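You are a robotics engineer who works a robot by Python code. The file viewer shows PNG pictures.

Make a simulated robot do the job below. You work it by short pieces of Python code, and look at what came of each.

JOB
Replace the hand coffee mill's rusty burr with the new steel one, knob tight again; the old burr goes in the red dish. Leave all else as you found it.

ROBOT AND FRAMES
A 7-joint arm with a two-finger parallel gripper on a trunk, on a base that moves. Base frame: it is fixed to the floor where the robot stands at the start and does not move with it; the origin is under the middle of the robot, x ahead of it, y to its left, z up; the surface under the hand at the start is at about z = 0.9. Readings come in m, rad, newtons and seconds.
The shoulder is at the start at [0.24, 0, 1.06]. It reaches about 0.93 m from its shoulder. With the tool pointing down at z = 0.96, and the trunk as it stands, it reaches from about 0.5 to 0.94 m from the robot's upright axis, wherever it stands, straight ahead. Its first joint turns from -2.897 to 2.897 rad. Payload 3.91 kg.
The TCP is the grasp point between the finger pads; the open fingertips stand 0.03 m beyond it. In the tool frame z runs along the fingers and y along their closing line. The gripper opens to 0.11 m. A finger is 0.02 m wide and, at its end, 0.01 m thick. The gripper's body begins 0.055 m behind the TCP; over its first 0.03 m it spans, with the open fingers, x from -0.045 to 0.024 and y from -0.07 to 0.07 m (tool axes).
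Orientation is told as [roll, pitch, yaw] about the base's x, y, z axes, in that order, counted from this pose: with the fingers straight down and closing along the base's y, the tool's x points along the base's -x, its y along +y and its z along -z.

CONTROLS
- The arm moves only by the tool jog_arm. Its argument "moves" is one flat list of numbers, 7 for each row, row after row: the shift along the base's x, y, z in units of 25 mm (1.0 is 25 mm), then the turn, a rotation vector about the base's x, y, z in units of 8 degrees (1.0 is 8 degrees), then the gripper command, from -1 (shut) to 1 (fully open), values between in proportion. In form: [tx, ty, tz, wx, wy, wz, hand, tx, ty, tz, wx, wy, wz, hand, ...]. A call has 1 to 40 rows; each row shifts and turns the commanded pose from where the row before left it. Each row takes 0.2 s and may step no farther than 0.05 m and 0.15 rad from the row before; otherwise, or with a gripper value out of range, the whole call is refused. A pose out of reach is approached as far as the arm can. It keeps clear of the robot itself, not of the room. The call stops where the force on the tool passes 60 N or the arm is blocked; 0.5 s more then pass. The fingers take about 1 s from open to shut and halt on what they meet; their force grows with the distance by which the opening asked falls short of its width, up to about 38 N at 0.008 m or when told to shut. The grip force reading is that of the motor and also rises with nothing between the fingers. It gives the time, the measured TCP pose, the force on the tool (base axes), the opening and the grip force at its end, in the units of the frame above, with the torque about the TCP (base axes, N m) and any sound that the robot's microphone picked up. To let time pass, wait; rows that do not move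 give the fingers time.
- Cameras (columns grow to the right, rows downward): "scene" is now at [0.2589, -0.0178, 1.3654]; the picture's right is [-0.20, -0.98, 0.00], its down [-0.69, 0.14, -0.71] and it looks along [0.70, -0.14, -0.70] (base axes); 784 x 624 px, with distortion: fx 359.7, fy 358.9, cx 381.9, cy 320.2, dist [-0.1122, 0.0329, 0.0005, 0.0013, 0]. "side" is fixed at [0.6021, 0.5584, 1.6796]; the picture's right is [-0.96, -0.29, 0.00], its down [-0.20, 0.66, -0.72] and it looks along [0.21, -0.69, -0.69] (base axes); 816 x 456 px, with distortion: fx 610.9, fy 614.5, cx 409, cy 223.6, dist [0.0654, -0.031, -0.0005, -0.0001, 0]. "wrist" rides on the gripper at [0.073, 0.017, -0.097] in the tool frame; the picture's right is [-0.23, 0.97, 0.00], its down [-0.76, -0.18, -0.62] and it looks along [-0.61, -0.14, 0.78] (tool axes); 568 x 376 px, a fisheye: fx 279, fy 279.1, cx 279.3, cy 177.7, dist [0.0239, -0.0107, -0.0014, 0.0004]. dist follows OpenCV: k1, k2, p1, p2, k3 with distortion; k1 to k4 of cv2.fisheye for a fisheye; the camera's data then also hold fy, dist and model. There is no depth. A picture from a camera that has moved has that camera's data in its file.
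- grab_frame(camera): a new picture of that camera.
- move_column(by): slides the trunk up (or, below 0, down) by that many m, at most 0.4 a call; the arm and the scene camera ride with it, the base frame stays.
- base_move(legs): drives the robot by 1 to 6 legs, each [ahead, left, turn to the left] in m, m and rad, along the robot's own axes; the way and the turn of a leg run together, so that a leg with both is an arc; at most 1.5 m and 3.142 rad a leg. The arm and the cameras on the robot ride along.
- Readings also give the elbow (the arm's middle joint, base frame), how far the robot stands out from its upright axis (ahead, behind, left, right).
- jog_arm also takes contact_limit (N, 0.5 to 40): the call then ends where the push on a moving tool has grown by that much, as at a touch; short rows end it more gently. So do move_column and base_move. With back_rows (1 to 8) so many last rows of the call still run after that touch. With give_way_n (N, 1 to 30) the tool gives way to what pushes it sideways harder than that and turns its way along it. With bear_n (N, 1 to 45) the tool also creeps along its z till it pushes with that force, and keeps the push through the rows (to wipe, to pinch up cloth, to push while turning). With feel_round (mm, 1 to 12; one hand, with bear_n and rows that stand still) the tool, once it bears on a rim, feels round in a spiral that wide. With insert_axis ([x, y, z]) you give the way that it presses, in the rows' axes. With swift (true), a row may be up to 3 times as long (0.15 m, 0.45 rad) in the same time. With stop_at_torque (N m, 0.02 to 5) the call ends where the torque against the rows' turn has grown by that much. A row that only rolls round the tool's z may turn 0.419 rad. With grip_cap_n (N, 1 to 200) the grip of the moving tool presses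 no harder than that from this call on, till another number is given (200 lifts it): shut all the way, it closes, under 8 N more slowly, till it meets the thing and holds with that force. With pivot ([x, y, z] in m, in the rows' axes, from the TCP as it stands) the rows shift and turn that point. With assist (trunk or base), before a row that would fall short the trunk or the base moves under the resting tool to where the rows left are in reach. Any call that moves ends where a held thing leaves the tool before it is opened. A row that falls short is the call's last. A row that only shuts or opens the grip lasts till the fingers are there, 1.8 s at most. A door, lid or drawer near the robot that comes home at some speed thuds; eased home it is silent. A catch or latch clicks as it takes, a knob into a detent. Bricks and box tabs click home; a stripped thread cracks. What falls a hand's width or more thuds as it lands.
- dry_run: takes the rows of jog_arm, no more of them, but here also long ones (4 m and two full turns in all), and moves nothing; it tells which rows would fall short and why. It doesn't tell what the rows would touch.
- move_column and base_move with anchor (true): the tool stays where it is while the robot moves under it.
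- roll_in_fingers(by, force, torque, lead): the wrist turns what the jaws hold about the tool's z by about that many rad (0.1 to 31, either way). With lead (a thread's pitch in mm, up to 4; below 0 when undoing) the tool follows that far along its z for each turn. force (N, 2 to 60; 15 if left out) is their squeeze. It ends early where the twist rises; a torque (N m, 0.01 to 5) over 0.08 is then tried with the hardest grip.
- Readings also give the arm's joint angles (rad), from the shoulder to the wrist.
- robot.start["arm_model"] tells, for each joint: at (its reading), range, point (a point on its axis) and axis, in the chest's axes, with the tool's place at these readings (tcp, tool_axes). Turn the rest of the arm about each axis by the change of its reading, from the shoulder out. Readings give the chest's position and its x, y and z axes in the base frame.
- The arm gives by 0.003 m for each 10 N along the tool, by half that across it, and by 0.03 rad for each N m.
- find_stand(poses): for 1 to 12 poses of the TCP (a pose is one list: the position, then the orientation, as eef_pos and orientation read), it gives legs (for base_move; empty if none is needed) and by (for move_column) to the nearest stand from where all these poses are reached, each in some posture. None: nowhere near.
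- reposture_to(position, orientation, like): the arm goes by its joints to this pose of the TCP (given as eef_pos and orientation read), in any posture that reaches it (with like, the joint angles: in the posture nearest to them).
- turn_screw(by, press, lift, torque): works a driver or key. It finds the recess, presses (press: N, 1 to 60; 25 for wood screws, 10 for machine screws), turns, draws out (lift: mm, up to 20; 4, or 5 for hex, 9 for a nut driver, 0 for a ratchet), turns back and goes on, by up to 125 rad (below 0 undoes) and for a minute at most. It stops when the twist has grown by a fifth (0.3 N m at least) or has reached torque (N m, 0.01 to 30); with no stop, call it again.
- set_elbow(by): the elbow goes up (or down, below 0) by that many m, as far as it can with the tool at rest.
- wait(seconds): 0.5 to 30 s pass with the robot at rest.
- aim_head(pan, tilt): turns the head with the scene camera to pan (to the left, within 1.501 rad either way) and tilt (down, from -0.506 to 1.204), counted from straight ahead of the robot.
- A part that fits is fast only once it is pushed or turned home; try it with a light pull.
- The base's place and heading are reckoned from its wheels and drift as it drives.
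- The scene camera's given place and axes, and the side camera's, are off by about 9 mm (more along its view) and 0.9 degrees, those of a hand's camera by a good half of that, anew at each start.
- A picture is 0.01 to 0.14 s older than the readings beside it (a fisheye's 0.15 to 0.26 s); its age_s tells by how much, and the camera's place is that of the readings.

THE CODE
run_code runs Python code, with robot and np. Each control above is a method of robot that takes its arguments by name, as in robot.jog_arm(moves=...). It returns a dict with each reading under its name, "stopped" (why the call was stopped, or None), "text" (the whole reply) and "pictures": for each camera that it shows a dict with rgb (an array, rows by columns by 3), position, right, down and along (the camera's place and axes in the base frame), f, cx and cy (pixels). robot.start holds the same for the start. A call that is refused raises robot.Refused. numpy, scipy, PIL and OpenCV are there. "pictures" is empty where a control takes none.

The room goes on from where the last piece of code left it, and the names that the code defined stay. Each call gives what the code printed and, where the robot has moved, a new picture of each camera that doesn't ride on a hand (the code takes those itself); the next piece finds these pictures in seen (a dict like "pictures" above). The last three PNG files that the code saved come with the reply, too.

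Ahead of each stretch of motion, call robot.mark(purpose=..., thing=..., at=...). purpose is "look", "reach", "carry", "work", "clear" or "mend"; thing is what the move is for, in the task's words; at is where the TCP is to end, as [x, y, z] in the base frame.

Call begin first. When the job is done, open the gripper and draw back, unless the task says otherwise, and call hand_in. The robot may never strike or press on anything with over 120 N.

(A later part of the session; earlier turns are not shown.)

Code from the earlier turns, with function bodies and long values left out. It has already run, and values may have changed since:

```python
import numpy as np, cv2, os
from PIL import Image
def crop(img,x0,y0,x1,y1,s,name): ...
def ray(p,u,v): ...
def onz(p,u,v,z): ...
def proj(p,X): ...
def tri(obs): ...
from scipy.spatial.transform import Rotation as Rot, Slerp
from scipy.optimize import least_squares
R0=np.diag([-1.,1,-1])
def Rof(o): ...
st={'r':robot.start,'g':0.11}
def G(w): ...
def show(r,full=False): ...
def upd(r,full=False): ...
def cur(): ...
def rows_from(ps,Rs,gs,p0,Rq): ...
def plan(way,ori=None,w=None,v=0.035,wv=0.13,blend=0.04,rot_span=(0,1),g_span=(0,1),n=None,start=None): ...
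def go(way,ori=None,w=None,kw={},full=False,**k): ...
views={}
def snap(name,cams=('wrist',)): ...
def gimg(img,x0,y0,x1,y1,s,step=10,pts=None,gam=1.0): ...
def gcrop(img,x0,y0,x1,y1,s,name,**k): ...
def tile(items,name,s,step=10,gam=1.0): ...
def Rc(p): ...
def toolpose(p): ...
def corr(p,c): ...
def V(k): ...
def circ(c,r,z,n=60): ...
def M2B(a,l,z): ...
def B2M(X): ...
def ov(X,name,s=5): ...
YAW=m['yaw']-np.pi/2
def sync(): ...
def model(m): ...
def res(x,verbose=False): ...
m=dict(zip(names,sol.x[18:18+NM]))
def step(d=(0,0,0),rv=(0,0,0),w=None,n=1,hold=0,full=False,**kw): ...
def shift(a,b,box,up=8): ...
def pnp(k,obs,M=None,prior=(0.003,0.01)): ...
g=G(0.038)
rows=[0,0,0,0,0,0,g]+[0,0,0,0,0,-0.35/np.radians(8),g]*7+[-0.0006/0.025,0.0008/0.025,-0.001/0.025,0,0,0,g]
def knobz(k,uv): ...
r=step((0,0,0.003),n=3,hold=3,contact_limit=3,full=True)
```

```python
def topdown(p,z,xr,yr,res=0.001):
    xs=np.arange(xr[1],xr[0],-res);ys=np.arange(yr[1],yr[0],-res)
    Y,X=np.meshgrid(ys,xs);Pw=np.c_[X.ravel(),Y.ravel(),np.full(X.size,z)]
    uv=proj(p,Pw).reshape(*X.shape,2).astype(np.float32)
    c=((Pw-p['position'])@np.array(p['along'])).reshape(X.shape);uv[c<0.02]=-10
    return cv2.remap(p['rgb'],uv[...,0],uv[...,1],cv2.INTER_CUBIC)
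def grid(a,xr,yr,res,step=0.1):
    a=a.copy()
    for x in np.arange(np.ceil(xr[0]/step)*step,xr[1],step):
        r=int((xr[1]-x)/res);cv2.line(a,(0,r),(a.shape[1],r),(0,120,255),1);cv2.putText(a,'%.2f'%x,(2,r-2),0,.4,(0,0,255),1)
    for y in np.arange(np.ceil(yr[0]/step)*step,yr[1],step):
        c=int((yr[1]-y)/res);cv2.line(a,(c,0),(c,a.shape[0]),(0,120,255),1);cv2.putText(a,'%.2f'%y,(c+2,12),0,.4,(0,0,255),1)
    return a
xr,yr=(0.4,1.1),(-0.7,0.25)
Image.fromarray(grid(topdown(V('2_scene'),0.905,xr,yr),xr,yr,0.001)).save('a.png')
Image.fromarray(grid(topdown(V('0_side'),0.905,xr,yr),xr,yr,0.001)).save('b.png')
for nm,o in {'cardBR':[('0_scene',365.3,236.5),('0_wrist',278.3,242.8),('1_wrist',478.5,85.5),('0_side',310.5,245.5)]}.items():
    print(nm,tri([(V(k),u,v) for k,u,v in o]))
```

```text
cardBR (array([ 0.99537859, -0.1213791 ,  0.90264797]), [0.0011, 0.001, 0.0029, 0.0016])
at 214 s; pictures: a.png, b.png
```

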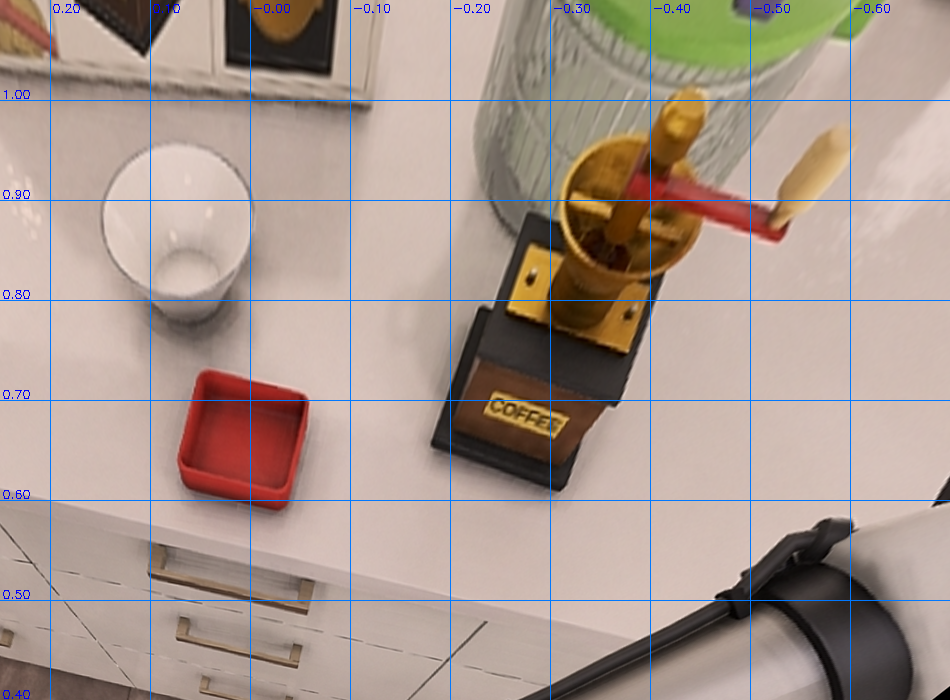

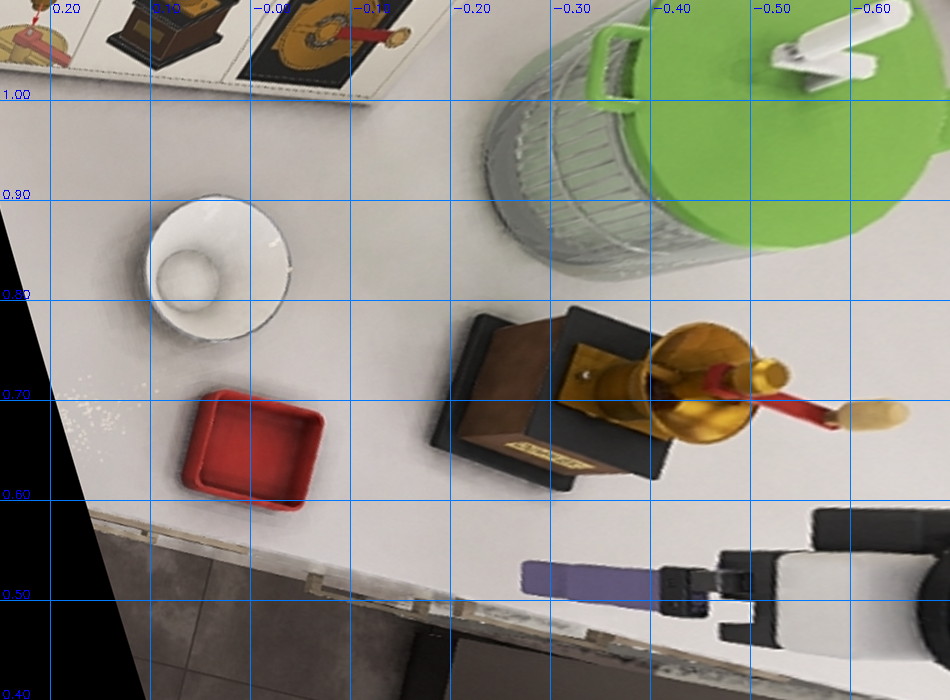

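```python
KP=np.array([0.615,-0.11])
robot.mark(purpose='carry',thing='knob (set it on the counter)',at=[KP[0],KP[1],0.937])
way=[[0.698,-0.267,1.14],[KP[0]+0.01,KP[1]-0.02,1.11],[KP[0],KP[1],1.0],[KP[0],KP[1],0.948]]
rows,_=plan(way,[0,0,YAW],rot_span=(0.1,0.95));d=robot.dry_run(moves=rows)['text'];print(len(rows)//7,d)
if 'every row' in d:
    go(way,[0,0,YAW],rot_span=(0.1,0.95))
    snap('12',('wrist',))
    r=step((0,0,-0.018),n=12,contact_limit=2.5,full=True)
    snap('13',('wrist','scene','side'))
    gcrop(views['13_wrist']['rgb'],170,60,400,260,4,'b.png')
    gcrop(views['13_scene']['rgb'],350,330,450,410,8,'a.png')
```

```text
21 every row is in reach
t 218.1 pos [0.6155, -0.1116, 0.9483] ori [0.006, -0.003, -1.92] F [0.4, -0.3, -0.2] T [-0.02, -0.01, 0.0] w 0.0269 ff 17.6 stop None
clock: 220.5
eef_pos: [0.6135, -0.1105, 0.9373]
orientation: [0.006, -0.003, -1.92]
force: [-0.4, -0.2, 0.5]
torque: [0.0, 0.02, 0.02]
grip_width: 0.0269
finger_force: 17.8
joint angles: [1.412, 1.862, -1.492, 2.176, -1.292, 1.468, -0.461]
elbow: [0.3282, -0.3344, 1.1697]
joints allow a turn about the tool's z of: [1.047, -2.618]
trunk travel left (down, up): [-0.578, 0.105]
robot x, y, heading: [0.0014, 0.003, 0.003]
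stands out: [0.678, 0.34, 0.34, 0.41]
chest position: [0.1395, -0.0004, 1.0631]
chest axes: [[1.0, 0.0, 0.0], [0.0, 1.0, 0.0], [0.0, 0.0, 1.0]]
head pan, tilt: [-0.197, 0.78]
stopped in row 9: the force on the tool changed by as much as was asked; the commanded pose now lies on the row's line, as far along as the tool got
at 220 s; pictures: scene, side, b.png, a.png
```

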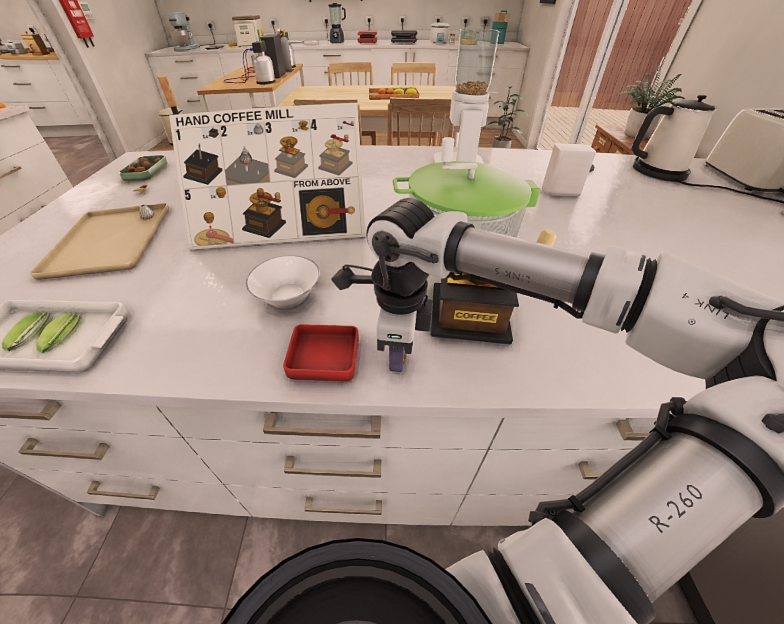

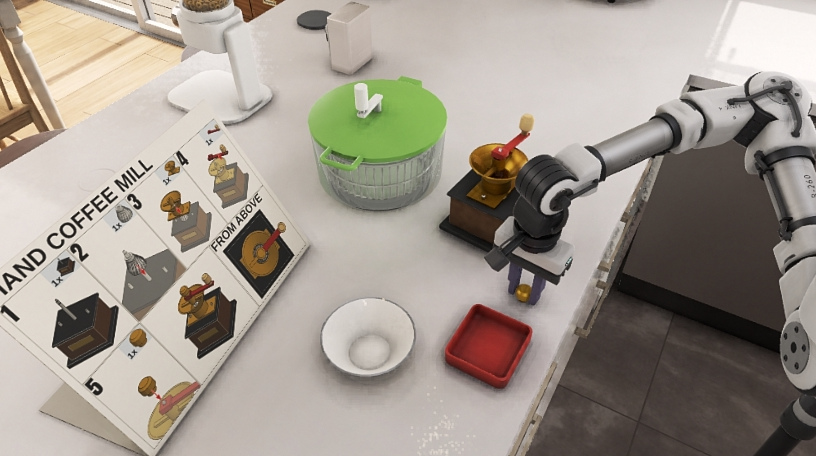

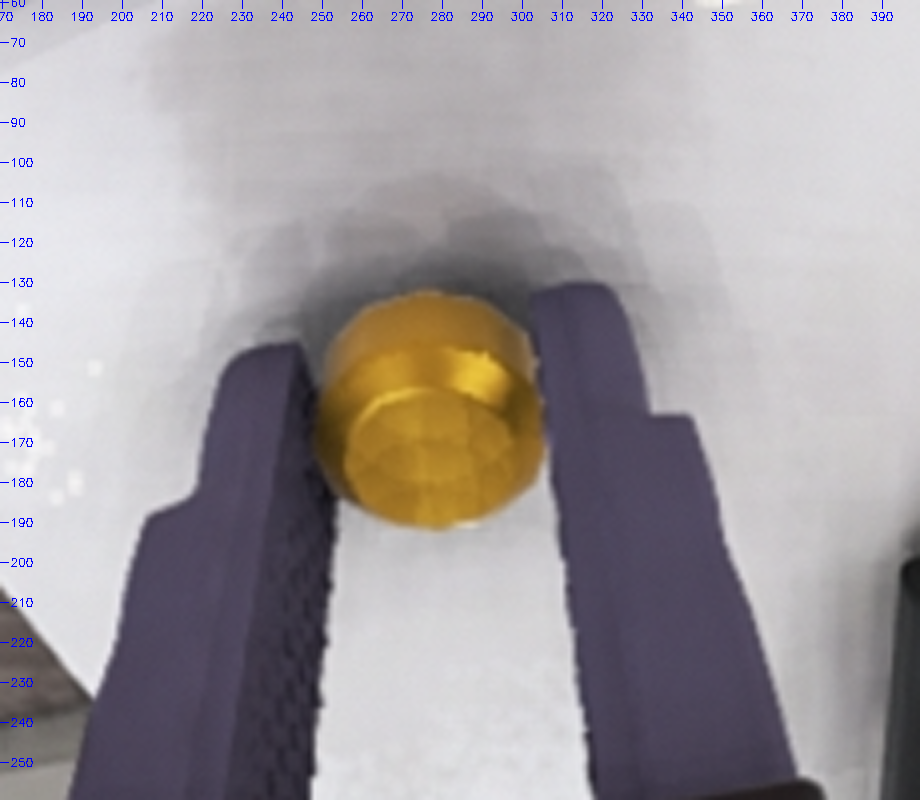

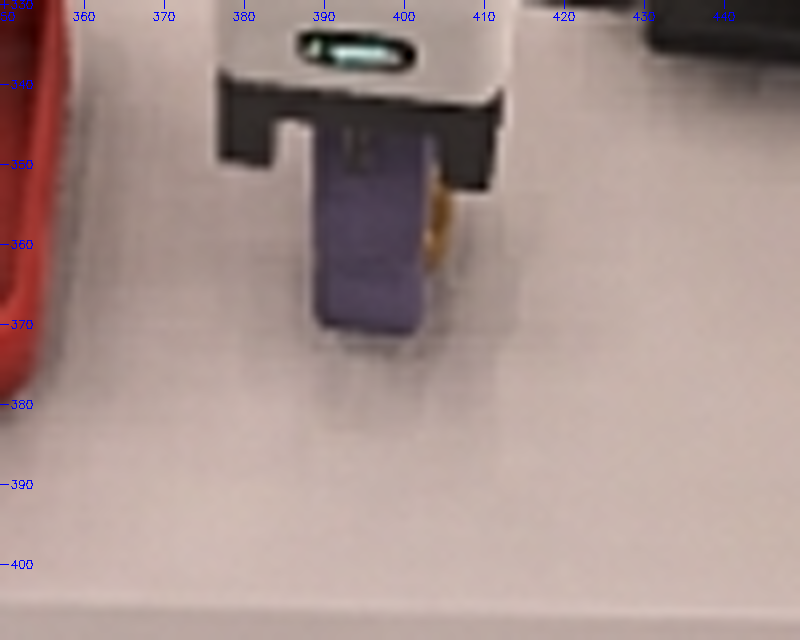

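```python
KNOB_SET=cur()
robot.mark(purpose='clear',thing='knob',at=[0.614,-0.11,1.0])
step(w=0.042,hold=1)
snap('14',('wrist',))
robot.mark(purpose='reach',thing='crank',at=[m['cx'],m['cy'],1.087])
go([[0.614,-0.111,1.02],[0.63,-0.14,1.13],[m['cx'],m['cy'],1.15],[m['cx'],m['cy'],1.128]],[0,0,YAW],0.04,blend=0.05)
snap('15',('wrist','scene','side'))
gcrop(views['15_wrist']['rgb'],170,0,400,270,4,'b.png',pts=proj(V('15_wrist'),list(model(m).values())))
tile([(views['15_scene']['rgb'],465,205,565,270),(views['15_side']['rgb'],470,105,545,180)],'a.png',8,gam=.7)
gcrop(views['14_wrist']['rgb'],200,100,360,220,4,'c.png')
```

```text
t 221.2 pos [0.6135, -0.1105, 0.9373] ori [0.006, -0.003, -1.92] F [-0.3, 0.1, -0.2] T [0.02, -0.03, -0.02] w 0.0421 ff 0.0 stop None
t 224.4 pos [0.6973, -0.2702, 1.1306] ori [-0.004, -0.001, -1.917] F [-0.8, 0.0, 0.3] T [0.0, 0.04, 0.0] w 0.0408 ff 0.1 stop None
at 224 s; pictures: scene, side, b.png, a.png, c.png
```

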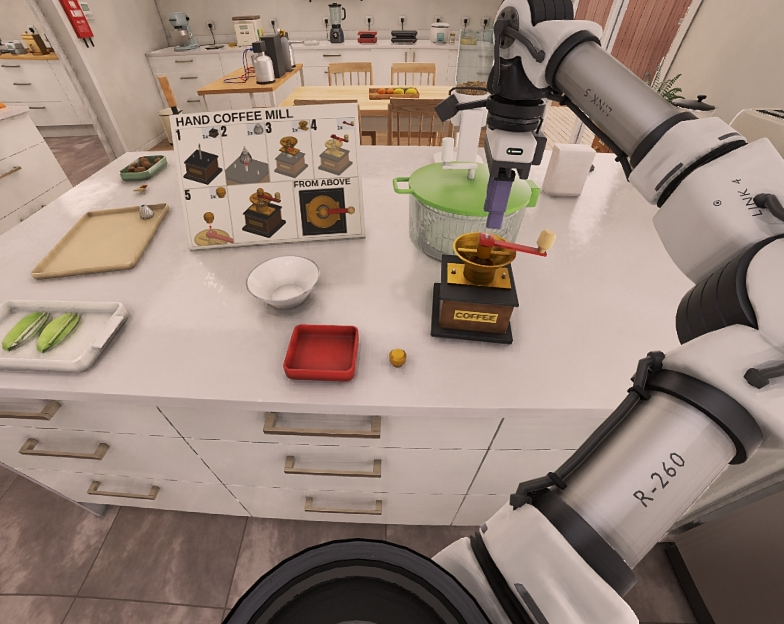

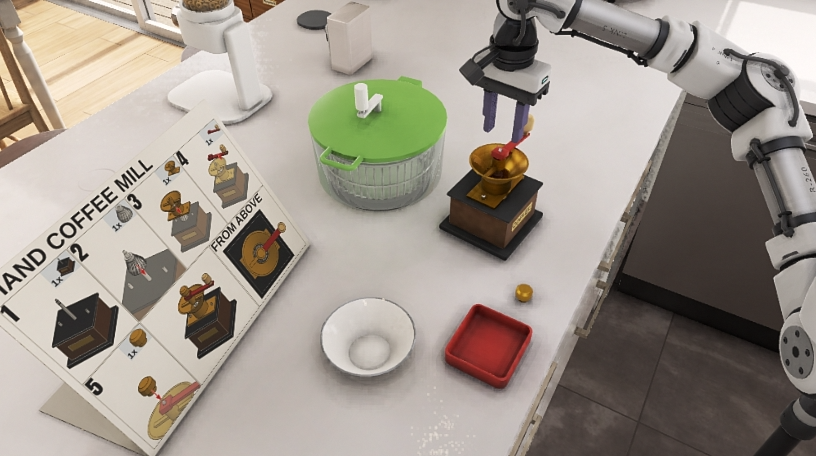

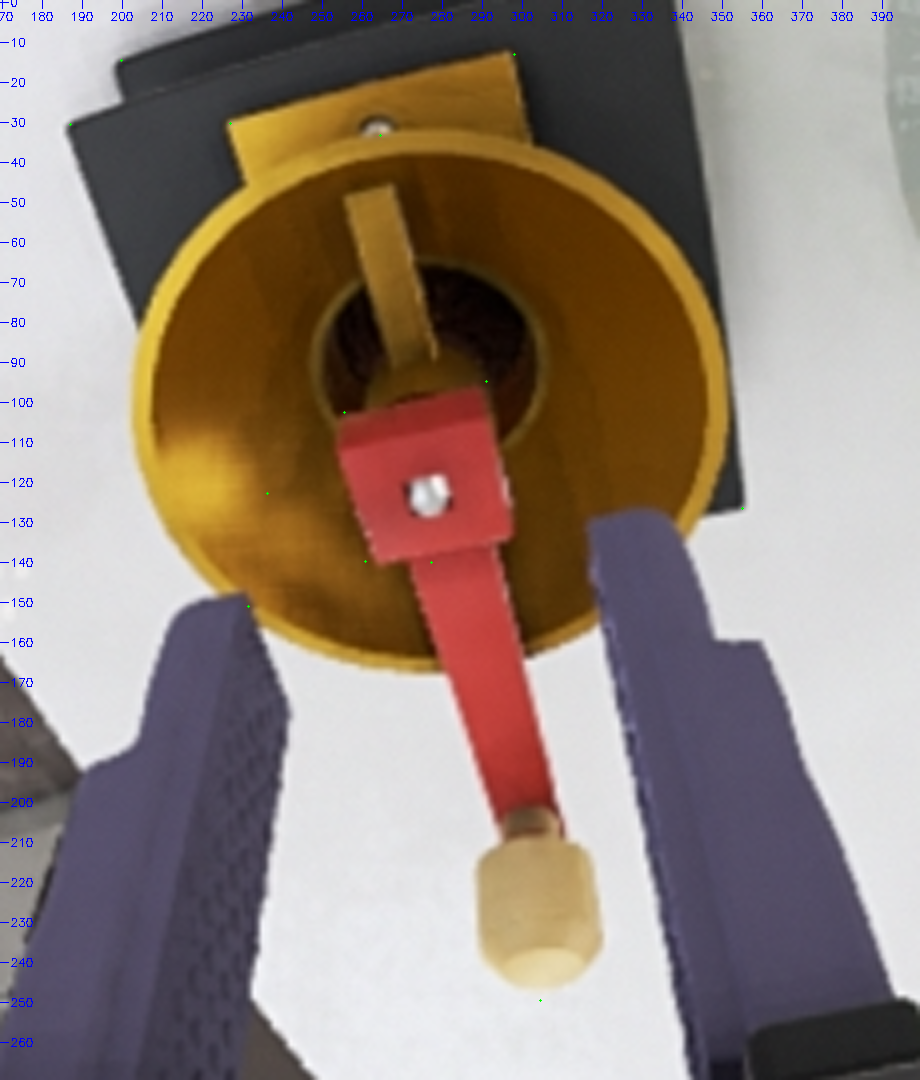

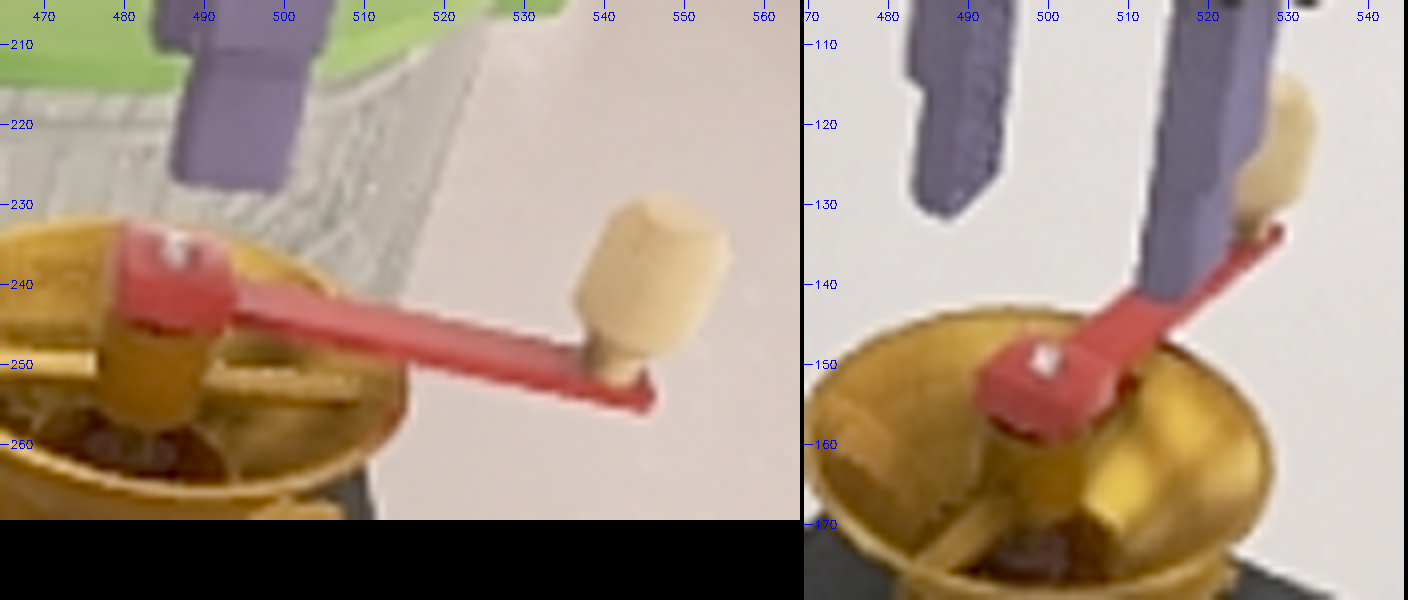

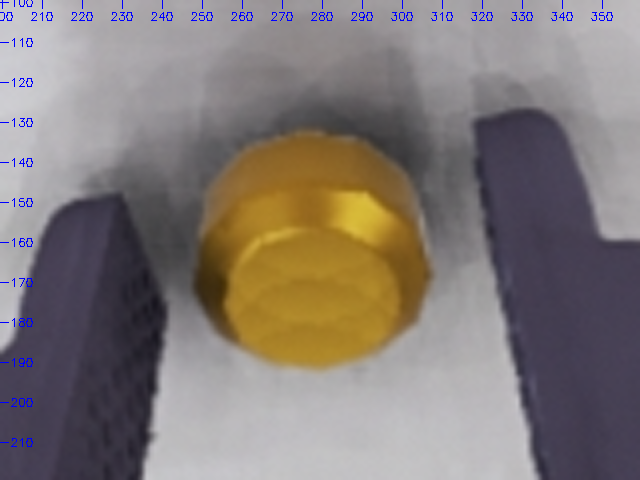

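```python
gcrop(views['15_wrist']['rgb'],240,85,315,150,12,'a.png',step=5)
t15,R15=pnp('15_wrist',{'topFL':(185.8,31),'topBR':(355.8,126),'plateFL':(226,29.7),'plateBL':(297.6,12.3)},prior=(0.0008,0.002))
h=0.011
CRK={'FLb':(-h,h,0),'BLb':(h,h,0),'FLt':(-h,h,0.0098),'BLt':(h,h,0.0098),'FRt':(-h,-h,0.0098),'BRt':(h,-h,0.0098),'wood':(0,-0.0872,0.039),'endFb':(-0.006,-0.098,0)}
def fitbody(MOD,obs,x0,prior=None):
    def f(x):
        R=Rot.from_euler('xyz',x[3:]).as_matrix()
        r=np.concatenate([(proj(V(k),x[:3]+R@np.array(MOD[n]))[0]-uv)/0.5 for k,o in obs.items() for n,uv in o.items()])
        return r if prior is None else np.r_[r,(x-x0)/np.array(prior)]
    s=least_squares(f,np.array(x0,float),x_scale=0.01,loss='soft_l1');n=2*sum(len(o) for o in obs.values())
    print('fit',s.x.round(4),'sd',np.sqrt(np.diag(np.linalg.inv(s.jac.T@s.jac))).round(4),'res',(s.fun[:n]*.5).round(1));return s.x
xc=fitbody(CRK,{'15_wrist':{'FLb':(254.3,105.3),'BLb':(290.3,96.5),'FLt':(254,112.5),'BLt':(291.8,104),'FRt':(263.7,141),'BRt':(298.2,134),'wood':(305,241.3)},
 '15_scene':{'wood':(548.7,232.3),'endFb':(545,256),'FLb':(479.3,244.5)}},[m['cx'],m['cy'],1.058,0.1,0,m['yaw']])
print(B2M(xc[:3]).round(4))
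print('tip',knobz('15_wrist',(277,124.5)),tri([(V('15_wrist'),277,124.5),(V('15_scene'),486.7,234.3),(V('15_side'),499.8,148.3)]))
```

```text
15_wrist true tcp [ 0.6959 -0.2702  1.1291] [-2.6000e-03 -1.8000e-03 -1.9205e+00] res [ 0.5 -0.7 -0.7  0.4  0.2  0.3 -0.1  0.1]
fit [ 0.6965 -0.2681  1.0578  0.1321  0.0053 -0.3447] sd [0.0003 0.0003 0.0007 0.0078 0.0282 0.0072] res [ 0.2 -1.4 -0.1 -0.6 -0.1  0.  -0.4  0.3  0.1  0.3  0.2  0.2  0.1 -0.1
  0.5 -0.2  0.9  0.7 -0.7 -0.1]
[-3.0000e-04  0.0000e+00  1.0578e+00]
tip [ 1.0000e-04 -0.0000e+00  1.0712e+00] (array([ 0.69684236, -0.26819189,  1.07134348]), [0.0, 0.0001, 0.0001])
at 224 s; pictures: a.png
```

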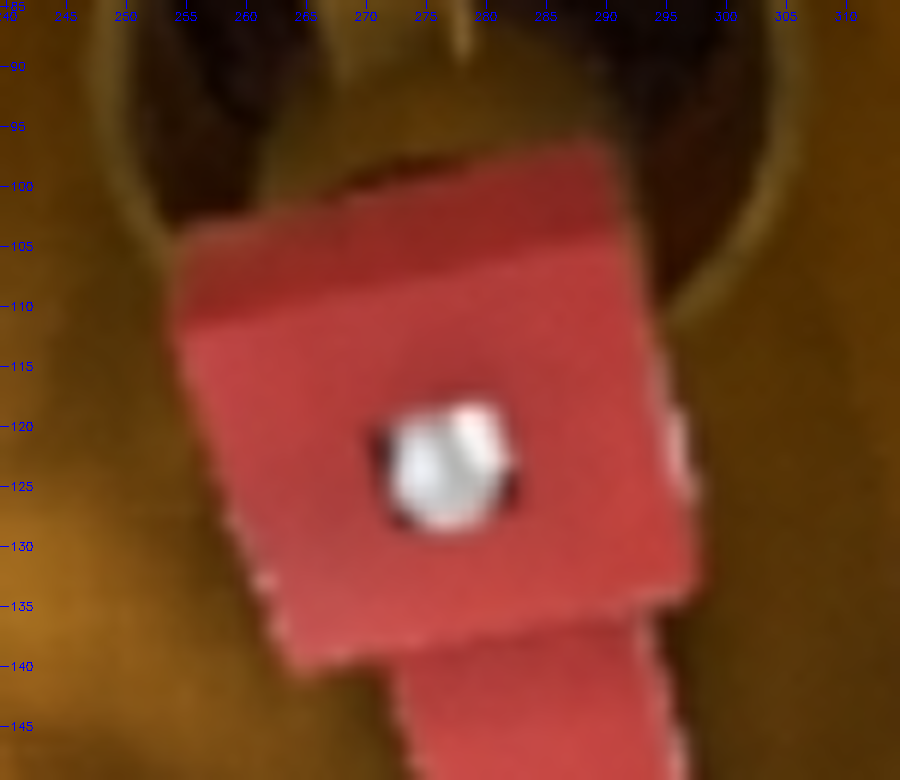

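```python
def settrue(t,R):
    st['r']=dict(st['r']);st['r']['eef_pos']=list(t);st['r']['orientation']=list(Rot.from_matrix(R@R0.T).as_euler('xyz'))
YAW=m['yaw']-np.pi/2
AX=np.array([np.cos(m['yaw']),np.sin(m['yaw']),0]);LX=np.array([-np.sin(m['yaw']),np.cos(m['yaw']),0])
tilt=0.13
Rt=Rot.from_rotvec(AX*tilt)
oc=(Rt*Rot.from_euler('z',YAW)).as_euler('xyz')
hub=M2B(0,0.0002,1.0583);tc=hub+Rt.apply([0,0,0.031])
settrue(t15,R15)
go([tc],oc,0.036,v=0.012)
snap('16',('wrist','scene','side'))
Rk=Rot.from_euler('xyz',[0.132,0,m['yaw']]).as_matrix()
gcrop(views['16_wrist']['rgb'],150,0,400,270,4,'b.png',pts=proj(V('16_wrist'),list(model(m).values())+[hub+Rk@np.array(v) for v in CRK.values()]))
tile([(views['16_scene']['rgb'],465,205,565,270),(views['16_side']['rgb'],470,105,545,180)],'a.png',8,gam=.7)
print(tc,oc)
```

```text
t 227.1 pos [0.6962, -0.2707, 1.0884] ori [-0.009, 0.129, -1.91] F [0.2, -0.6, 0.1] T [-0.01, 0.0, 0.01] w 0.0361 ff 0.1 stop None
[ 0.69547922 -0.27180126  1.08903842] [ 0.          0.13       -1.91435881]
at 227 s; pictures: scene, side, b.png, a.png
```

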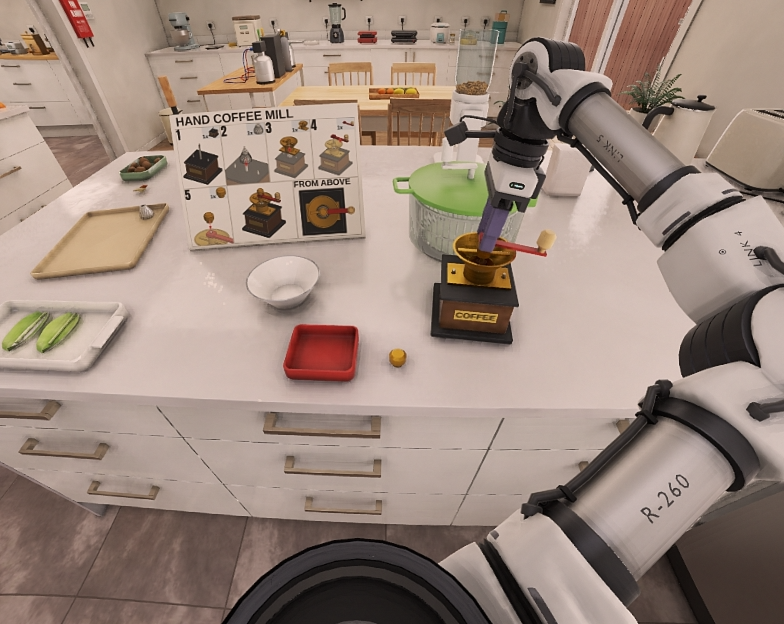

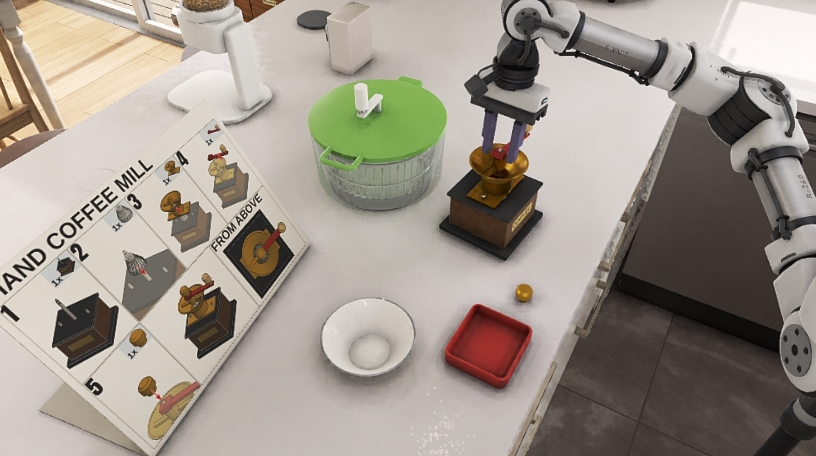

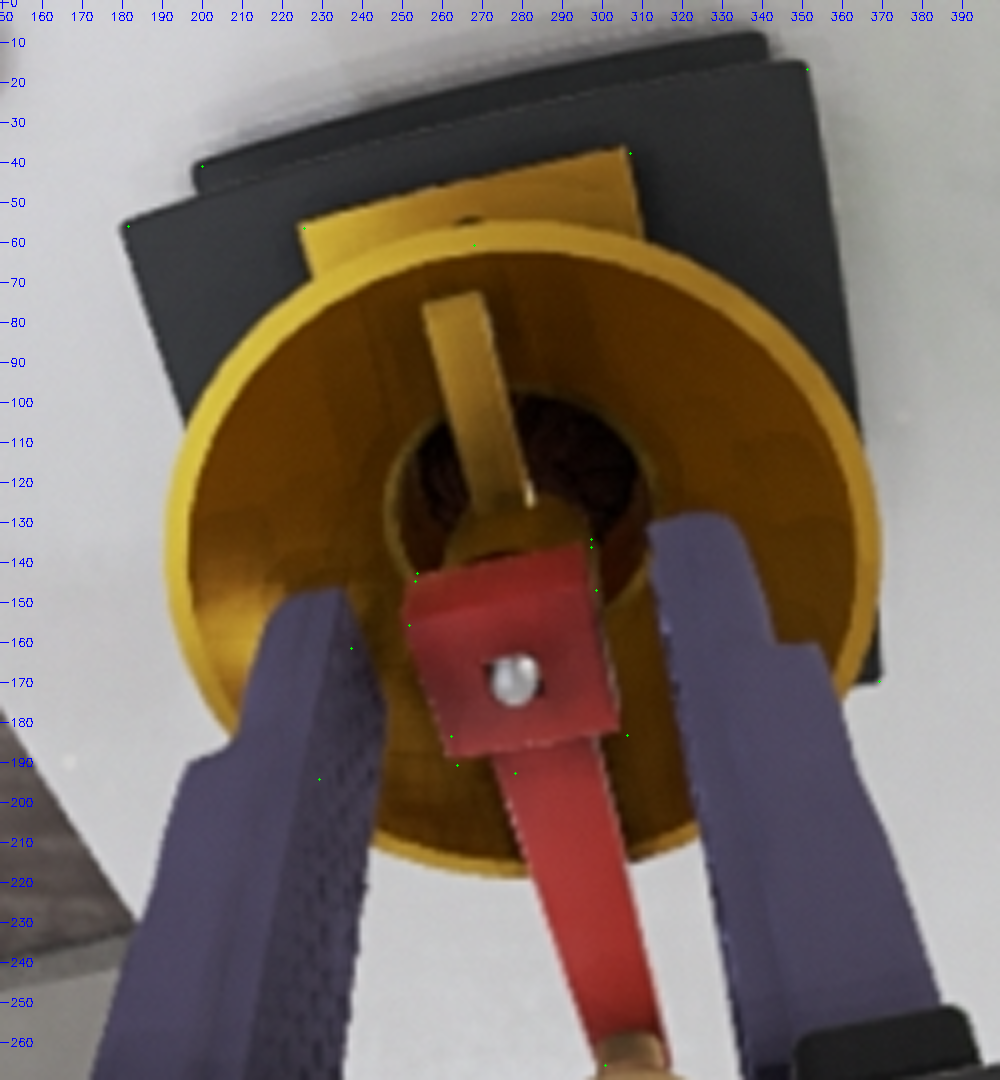

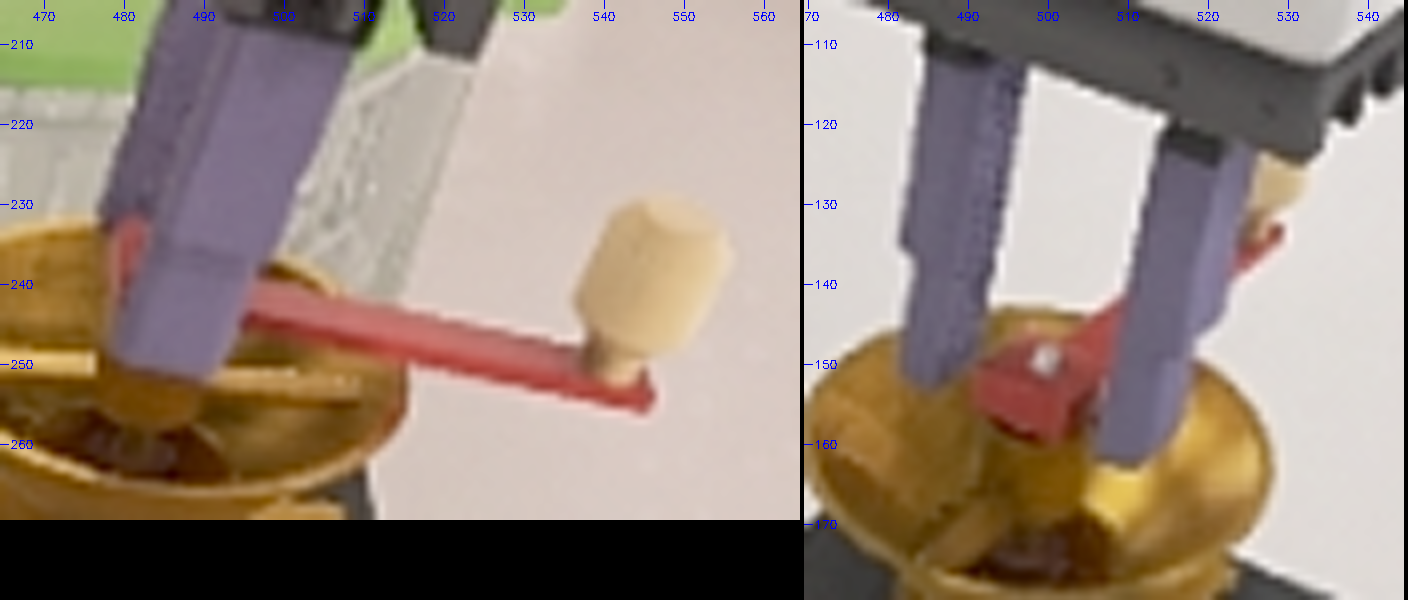

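```python
t,R=pnp('16_wrist',{'topFL':(179.3,55.3),'topBL':(351,14.3),'topBR':(370,170),'plateFL':(224,55.5),'plateBL':(306,36)},prior=(0.0008,0.002))
e=R.T@(hub-t);print('hub in tool',e.round(4))
corrn=R@np.array([0,e[1],e[2]-0.031]);print(corrn)
r=step(np.clip(corrn,-0.0015,0.0015),w=0.0,hold=3,grip_cap_n=200);print(r['mean force'])
snap('17',('wrist',))
robot.mark(purpose='carry',thing='crank (take it off and lay it on the counter)',at=[0.63,-0.47,0.935])
R=Rof(oc);piv=R@np.array([0,0,0.026])
r=step((0,0,0.006),-AX*tilt,n=4,pivot=[float(x) for x in piv],contact_limit=8)
if not r['stopped']:
    r=step((0,0,0.02),n=4,hold=2,contact_limit=6);print(r['mean force'])
snap('18',('wrist','scene','side'))
gcrop(views['18_wrist']['rgb'],150,0,400,300,3,'b.png')
tile([(views['18_scene']['rgb'],465,195,565,270),(views['18_side']['rgb'],470,95,545,180)],'a.png',8,gam=.7)
```

```text
16_wrist true tcp [ 0.696  -0.2697  1.0874] [-0.0056  0.1286 -1.9133] res [ 0.4 -0.3 -0.2  0.6 -0.5 -0.4 -0.1 -0.1  0.3  0.3]
hub in tool [-0.0019  0.0003  0.0291]
[ 0.00024564 -0.00035105  0.00191905]
t 228.0 pos [0.6963, -0.2702, 1.0895] ori [-0.009, 0.129, -1.91] F [-1.5, -0.1, 0.7] T [0.02, 0.0, 0.04] w 0.0214 ff 38.0 stop None
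[-0.22, 0.11, 0.38]
t 229.2 pos [0.6991, -0.2681, 1.0944] ori [-0.007, 0.004, -1.915] F [-3.4, 1.4, -2.2] T [0.09, 0.08, 0.01] w 0.021 ff 37.8 stop None
t 230.6 pos [0.6986, -0.2693, 1.1161] ori [-0.002, 0.004, -1.915] F [0.4, 0.1, -1.1] T [0.06, -0.04, 0.03] w 0.021 ff 38.2 stop None
[0.16, 0.06, -0.39]
at 231 s; pictures: scene, side, b.png, a.png
```

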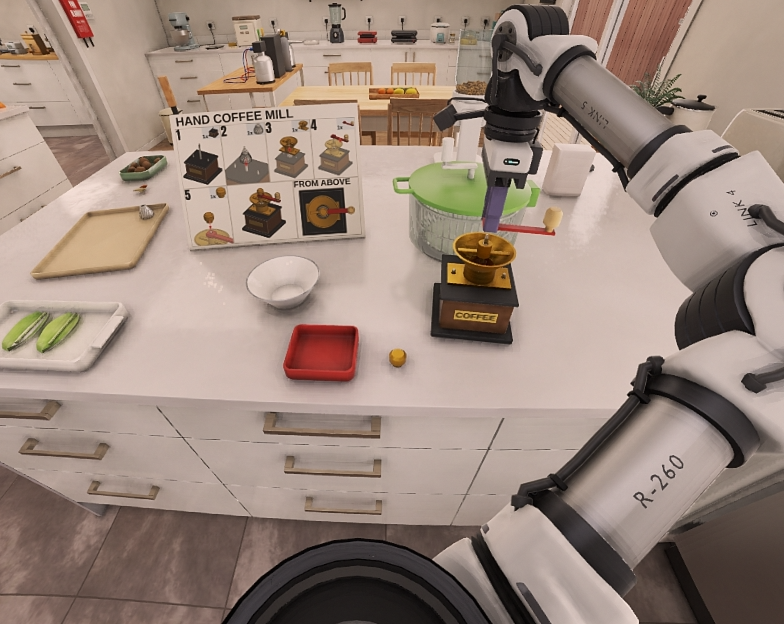

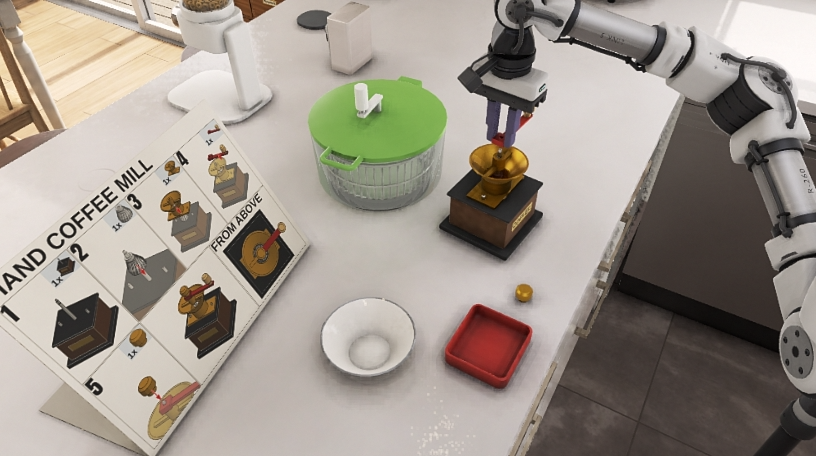

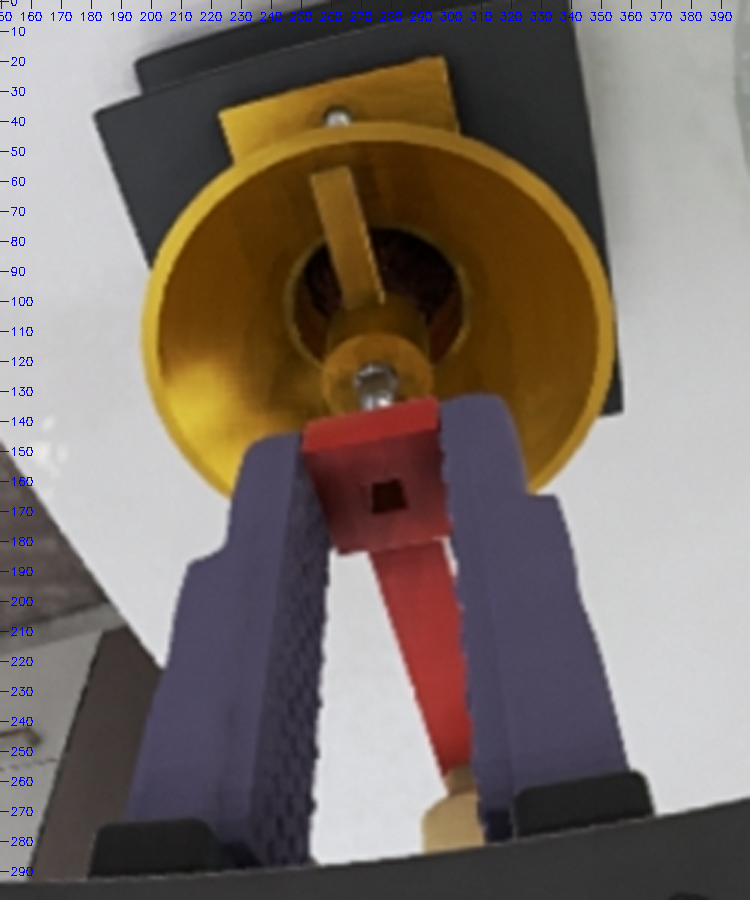

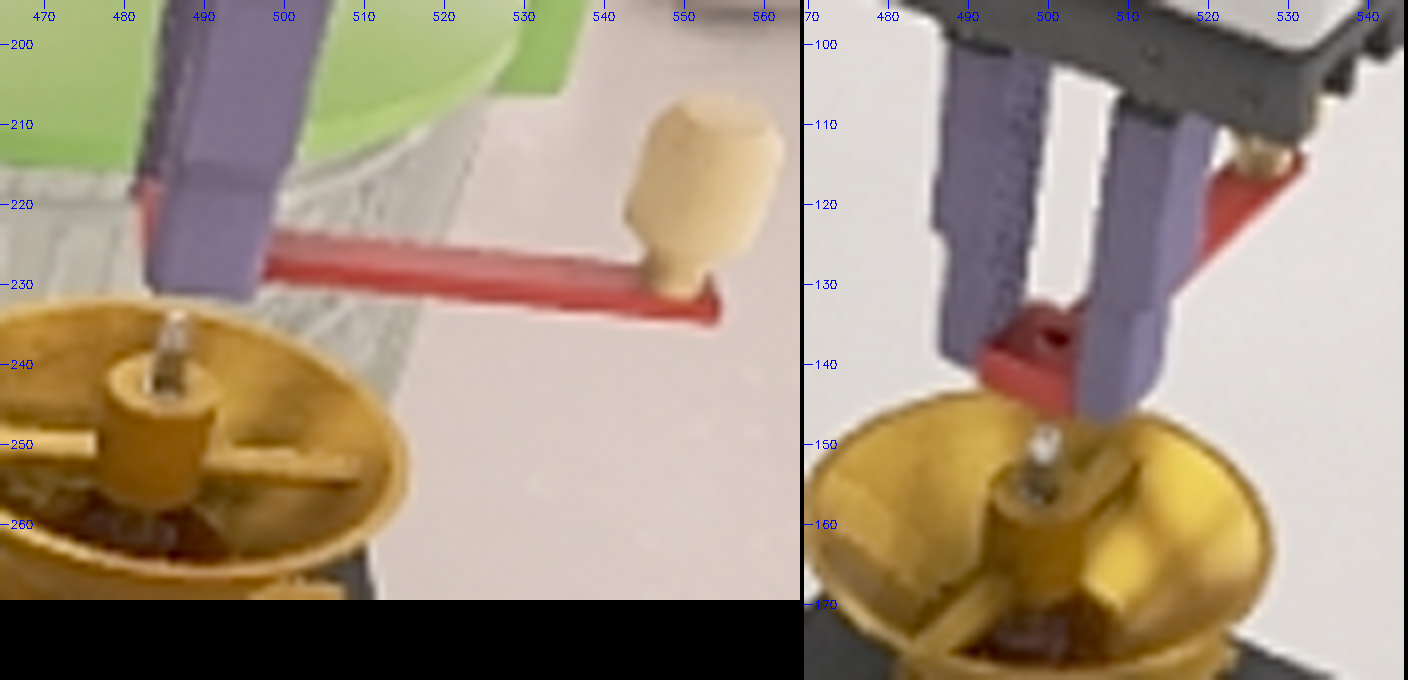

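```python
CP=np.array([0.645,-0.47])
way=[[0.69,-0.30,1.125],[CP[0],CP[1],1.11],[CP[0],CP[1],0.945]]
rows,_=plan(way,[0,0,YAW],blend=0.07);d=robot.dry_run(moves=rows)['text'];print(len(rows)//7,d)
if 'every row' in d:
    go(way,[0,0,YAW],blend=0.07)
    r=step((0,0,-0.018),n=12,contact_limit=2.5,full=True)
    snap('19',('wrist','scene','side'))
    gcrop(views['19_wrist']['rgb'],150,0,400,300,3,'b.png')
```

```text
14 every row is in reach
t 233.9 pos [0.6468, -0.469, 0.9453] ori [0.0, -0.001, -1.914] F [-0.3, -0.4, 0.4] T [0.04, -0.01, -0.01] w 0.021 ff 38.3 stop None
clock: 236.3
eef_pos: [0.6448, -0.4677, 0.9327]
orientation: [-0.002, -0.004, -1.915]
force: [0.0, 0.6, -0.1]
torque: [-0.05, 0.02, 0.01]
grip_width: 0.021
finger_force: 38.7
joint angles: [1.489, 1.66, -1.489, 1.257, -1.513, 1.677, -1.452]
elbow: [0.3067, -0.3544, 1.0987]
joints allow a turn about the tool's z of: [4.363, -1.396]
trunk travel left (down, up): [-0.578, 0.105]
robot x, y, heading: [0.0014, 0.003, 0.003]
stands out: [0.71, 0.34, 0.34, 0.516]
chest position: [0.1395, -0.0004, 1.0632]
chest axes: [[1.0, 0.0, 0.0], [0.0, 1.0, 0.0], [0.0, 0.0, 1.0]]
head pan, tilt: [-0.197, 0.78]
stopped in row 10: the force on the tool changed by as much as was asked; the commanded pose now lies on the row's line, as far along as the tool got
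at 236 s; pictures: scene, side, b.png
```

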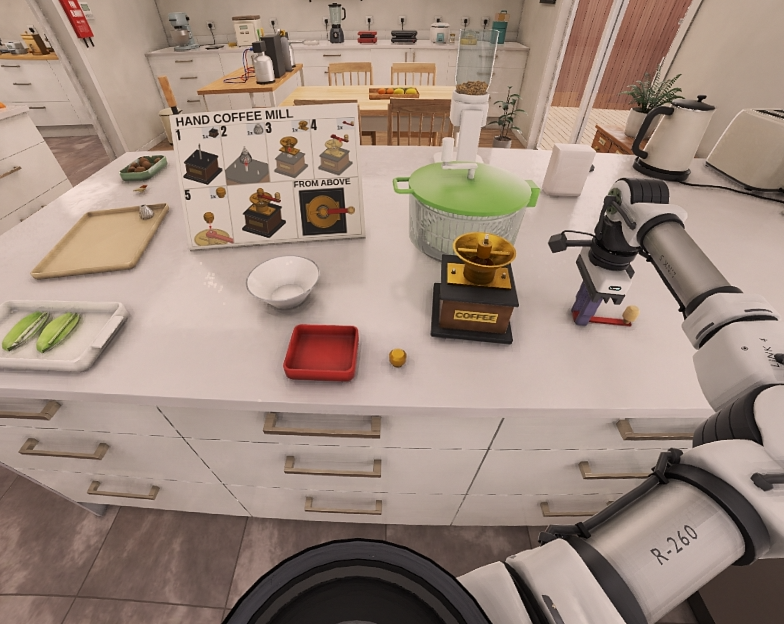

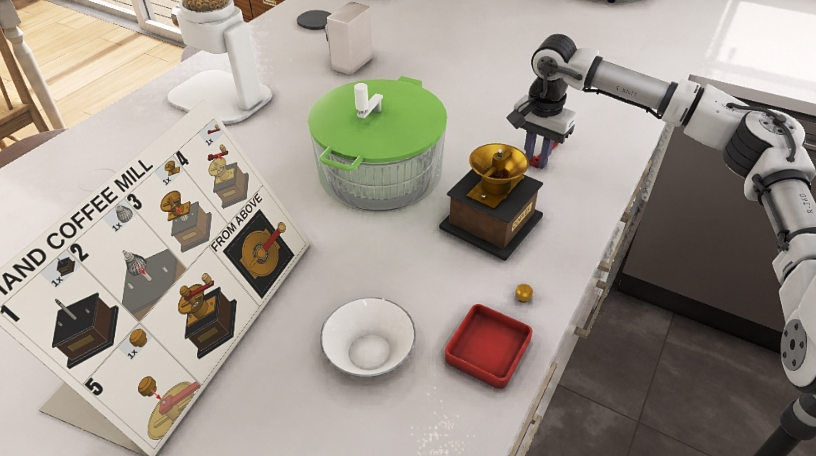

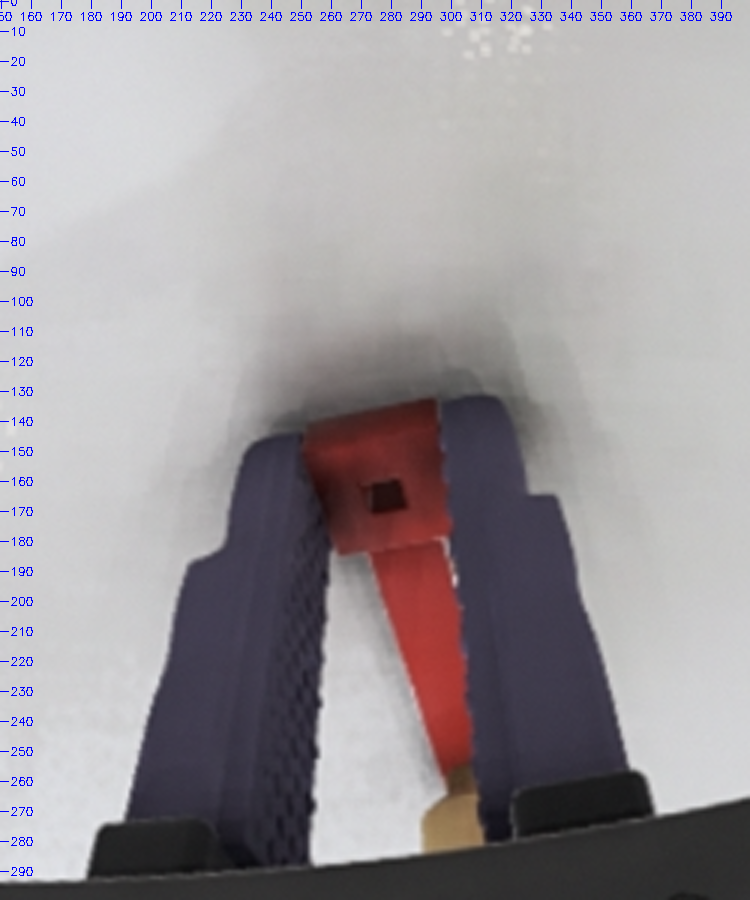

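```python
CRANK_SET=cur()
robot.mark(purpose='clear',thing='crank',at=[0.645,-0.468,1.0])
step(w=0.036,hold=1)
snap('20',('wrist',))
robot.mark(purpose='reach',thing='hopper',at=[m['cx'],m['cy'],1.07])
go([[0.645,-0.468,1.06],[0.66,-0.41,1.135],[m['cx'],m['cy'],1.14],[m['cx'],m['cy'],1.112]],[0,0,YAW],0.034,blend=0.05)
snap('21',('wrist','scene','side'))
gcrop(views['21_wrist']['rgb'],170,0,400,230,4,'b.png',pts=proj(V('21_wrist'),list(model(m).values())))
gcrop(views['20_wrist']['rgb'],200,100,360,300,4,'c.png')
```

```text
t 237.3 pos [0.6448, -0.4677, 0.9327] ori [-0.002, -0.004, -1.915] F [0.4, 0.4, 0.3] T [0.03, -0.02, -0.01] w 0.0363 ff 0.0 stop None
t 240.9 pos [0.6956, -0.2694, 1.1124] ori [0.005, 0.001, -1.918] F [0.3, -0.5, 1.3] T [0.01, -0.01, -0.02] w 0.0383 ff 0.1 stop None
at 241 s; pictures: scene, side, b.png, c.png
```

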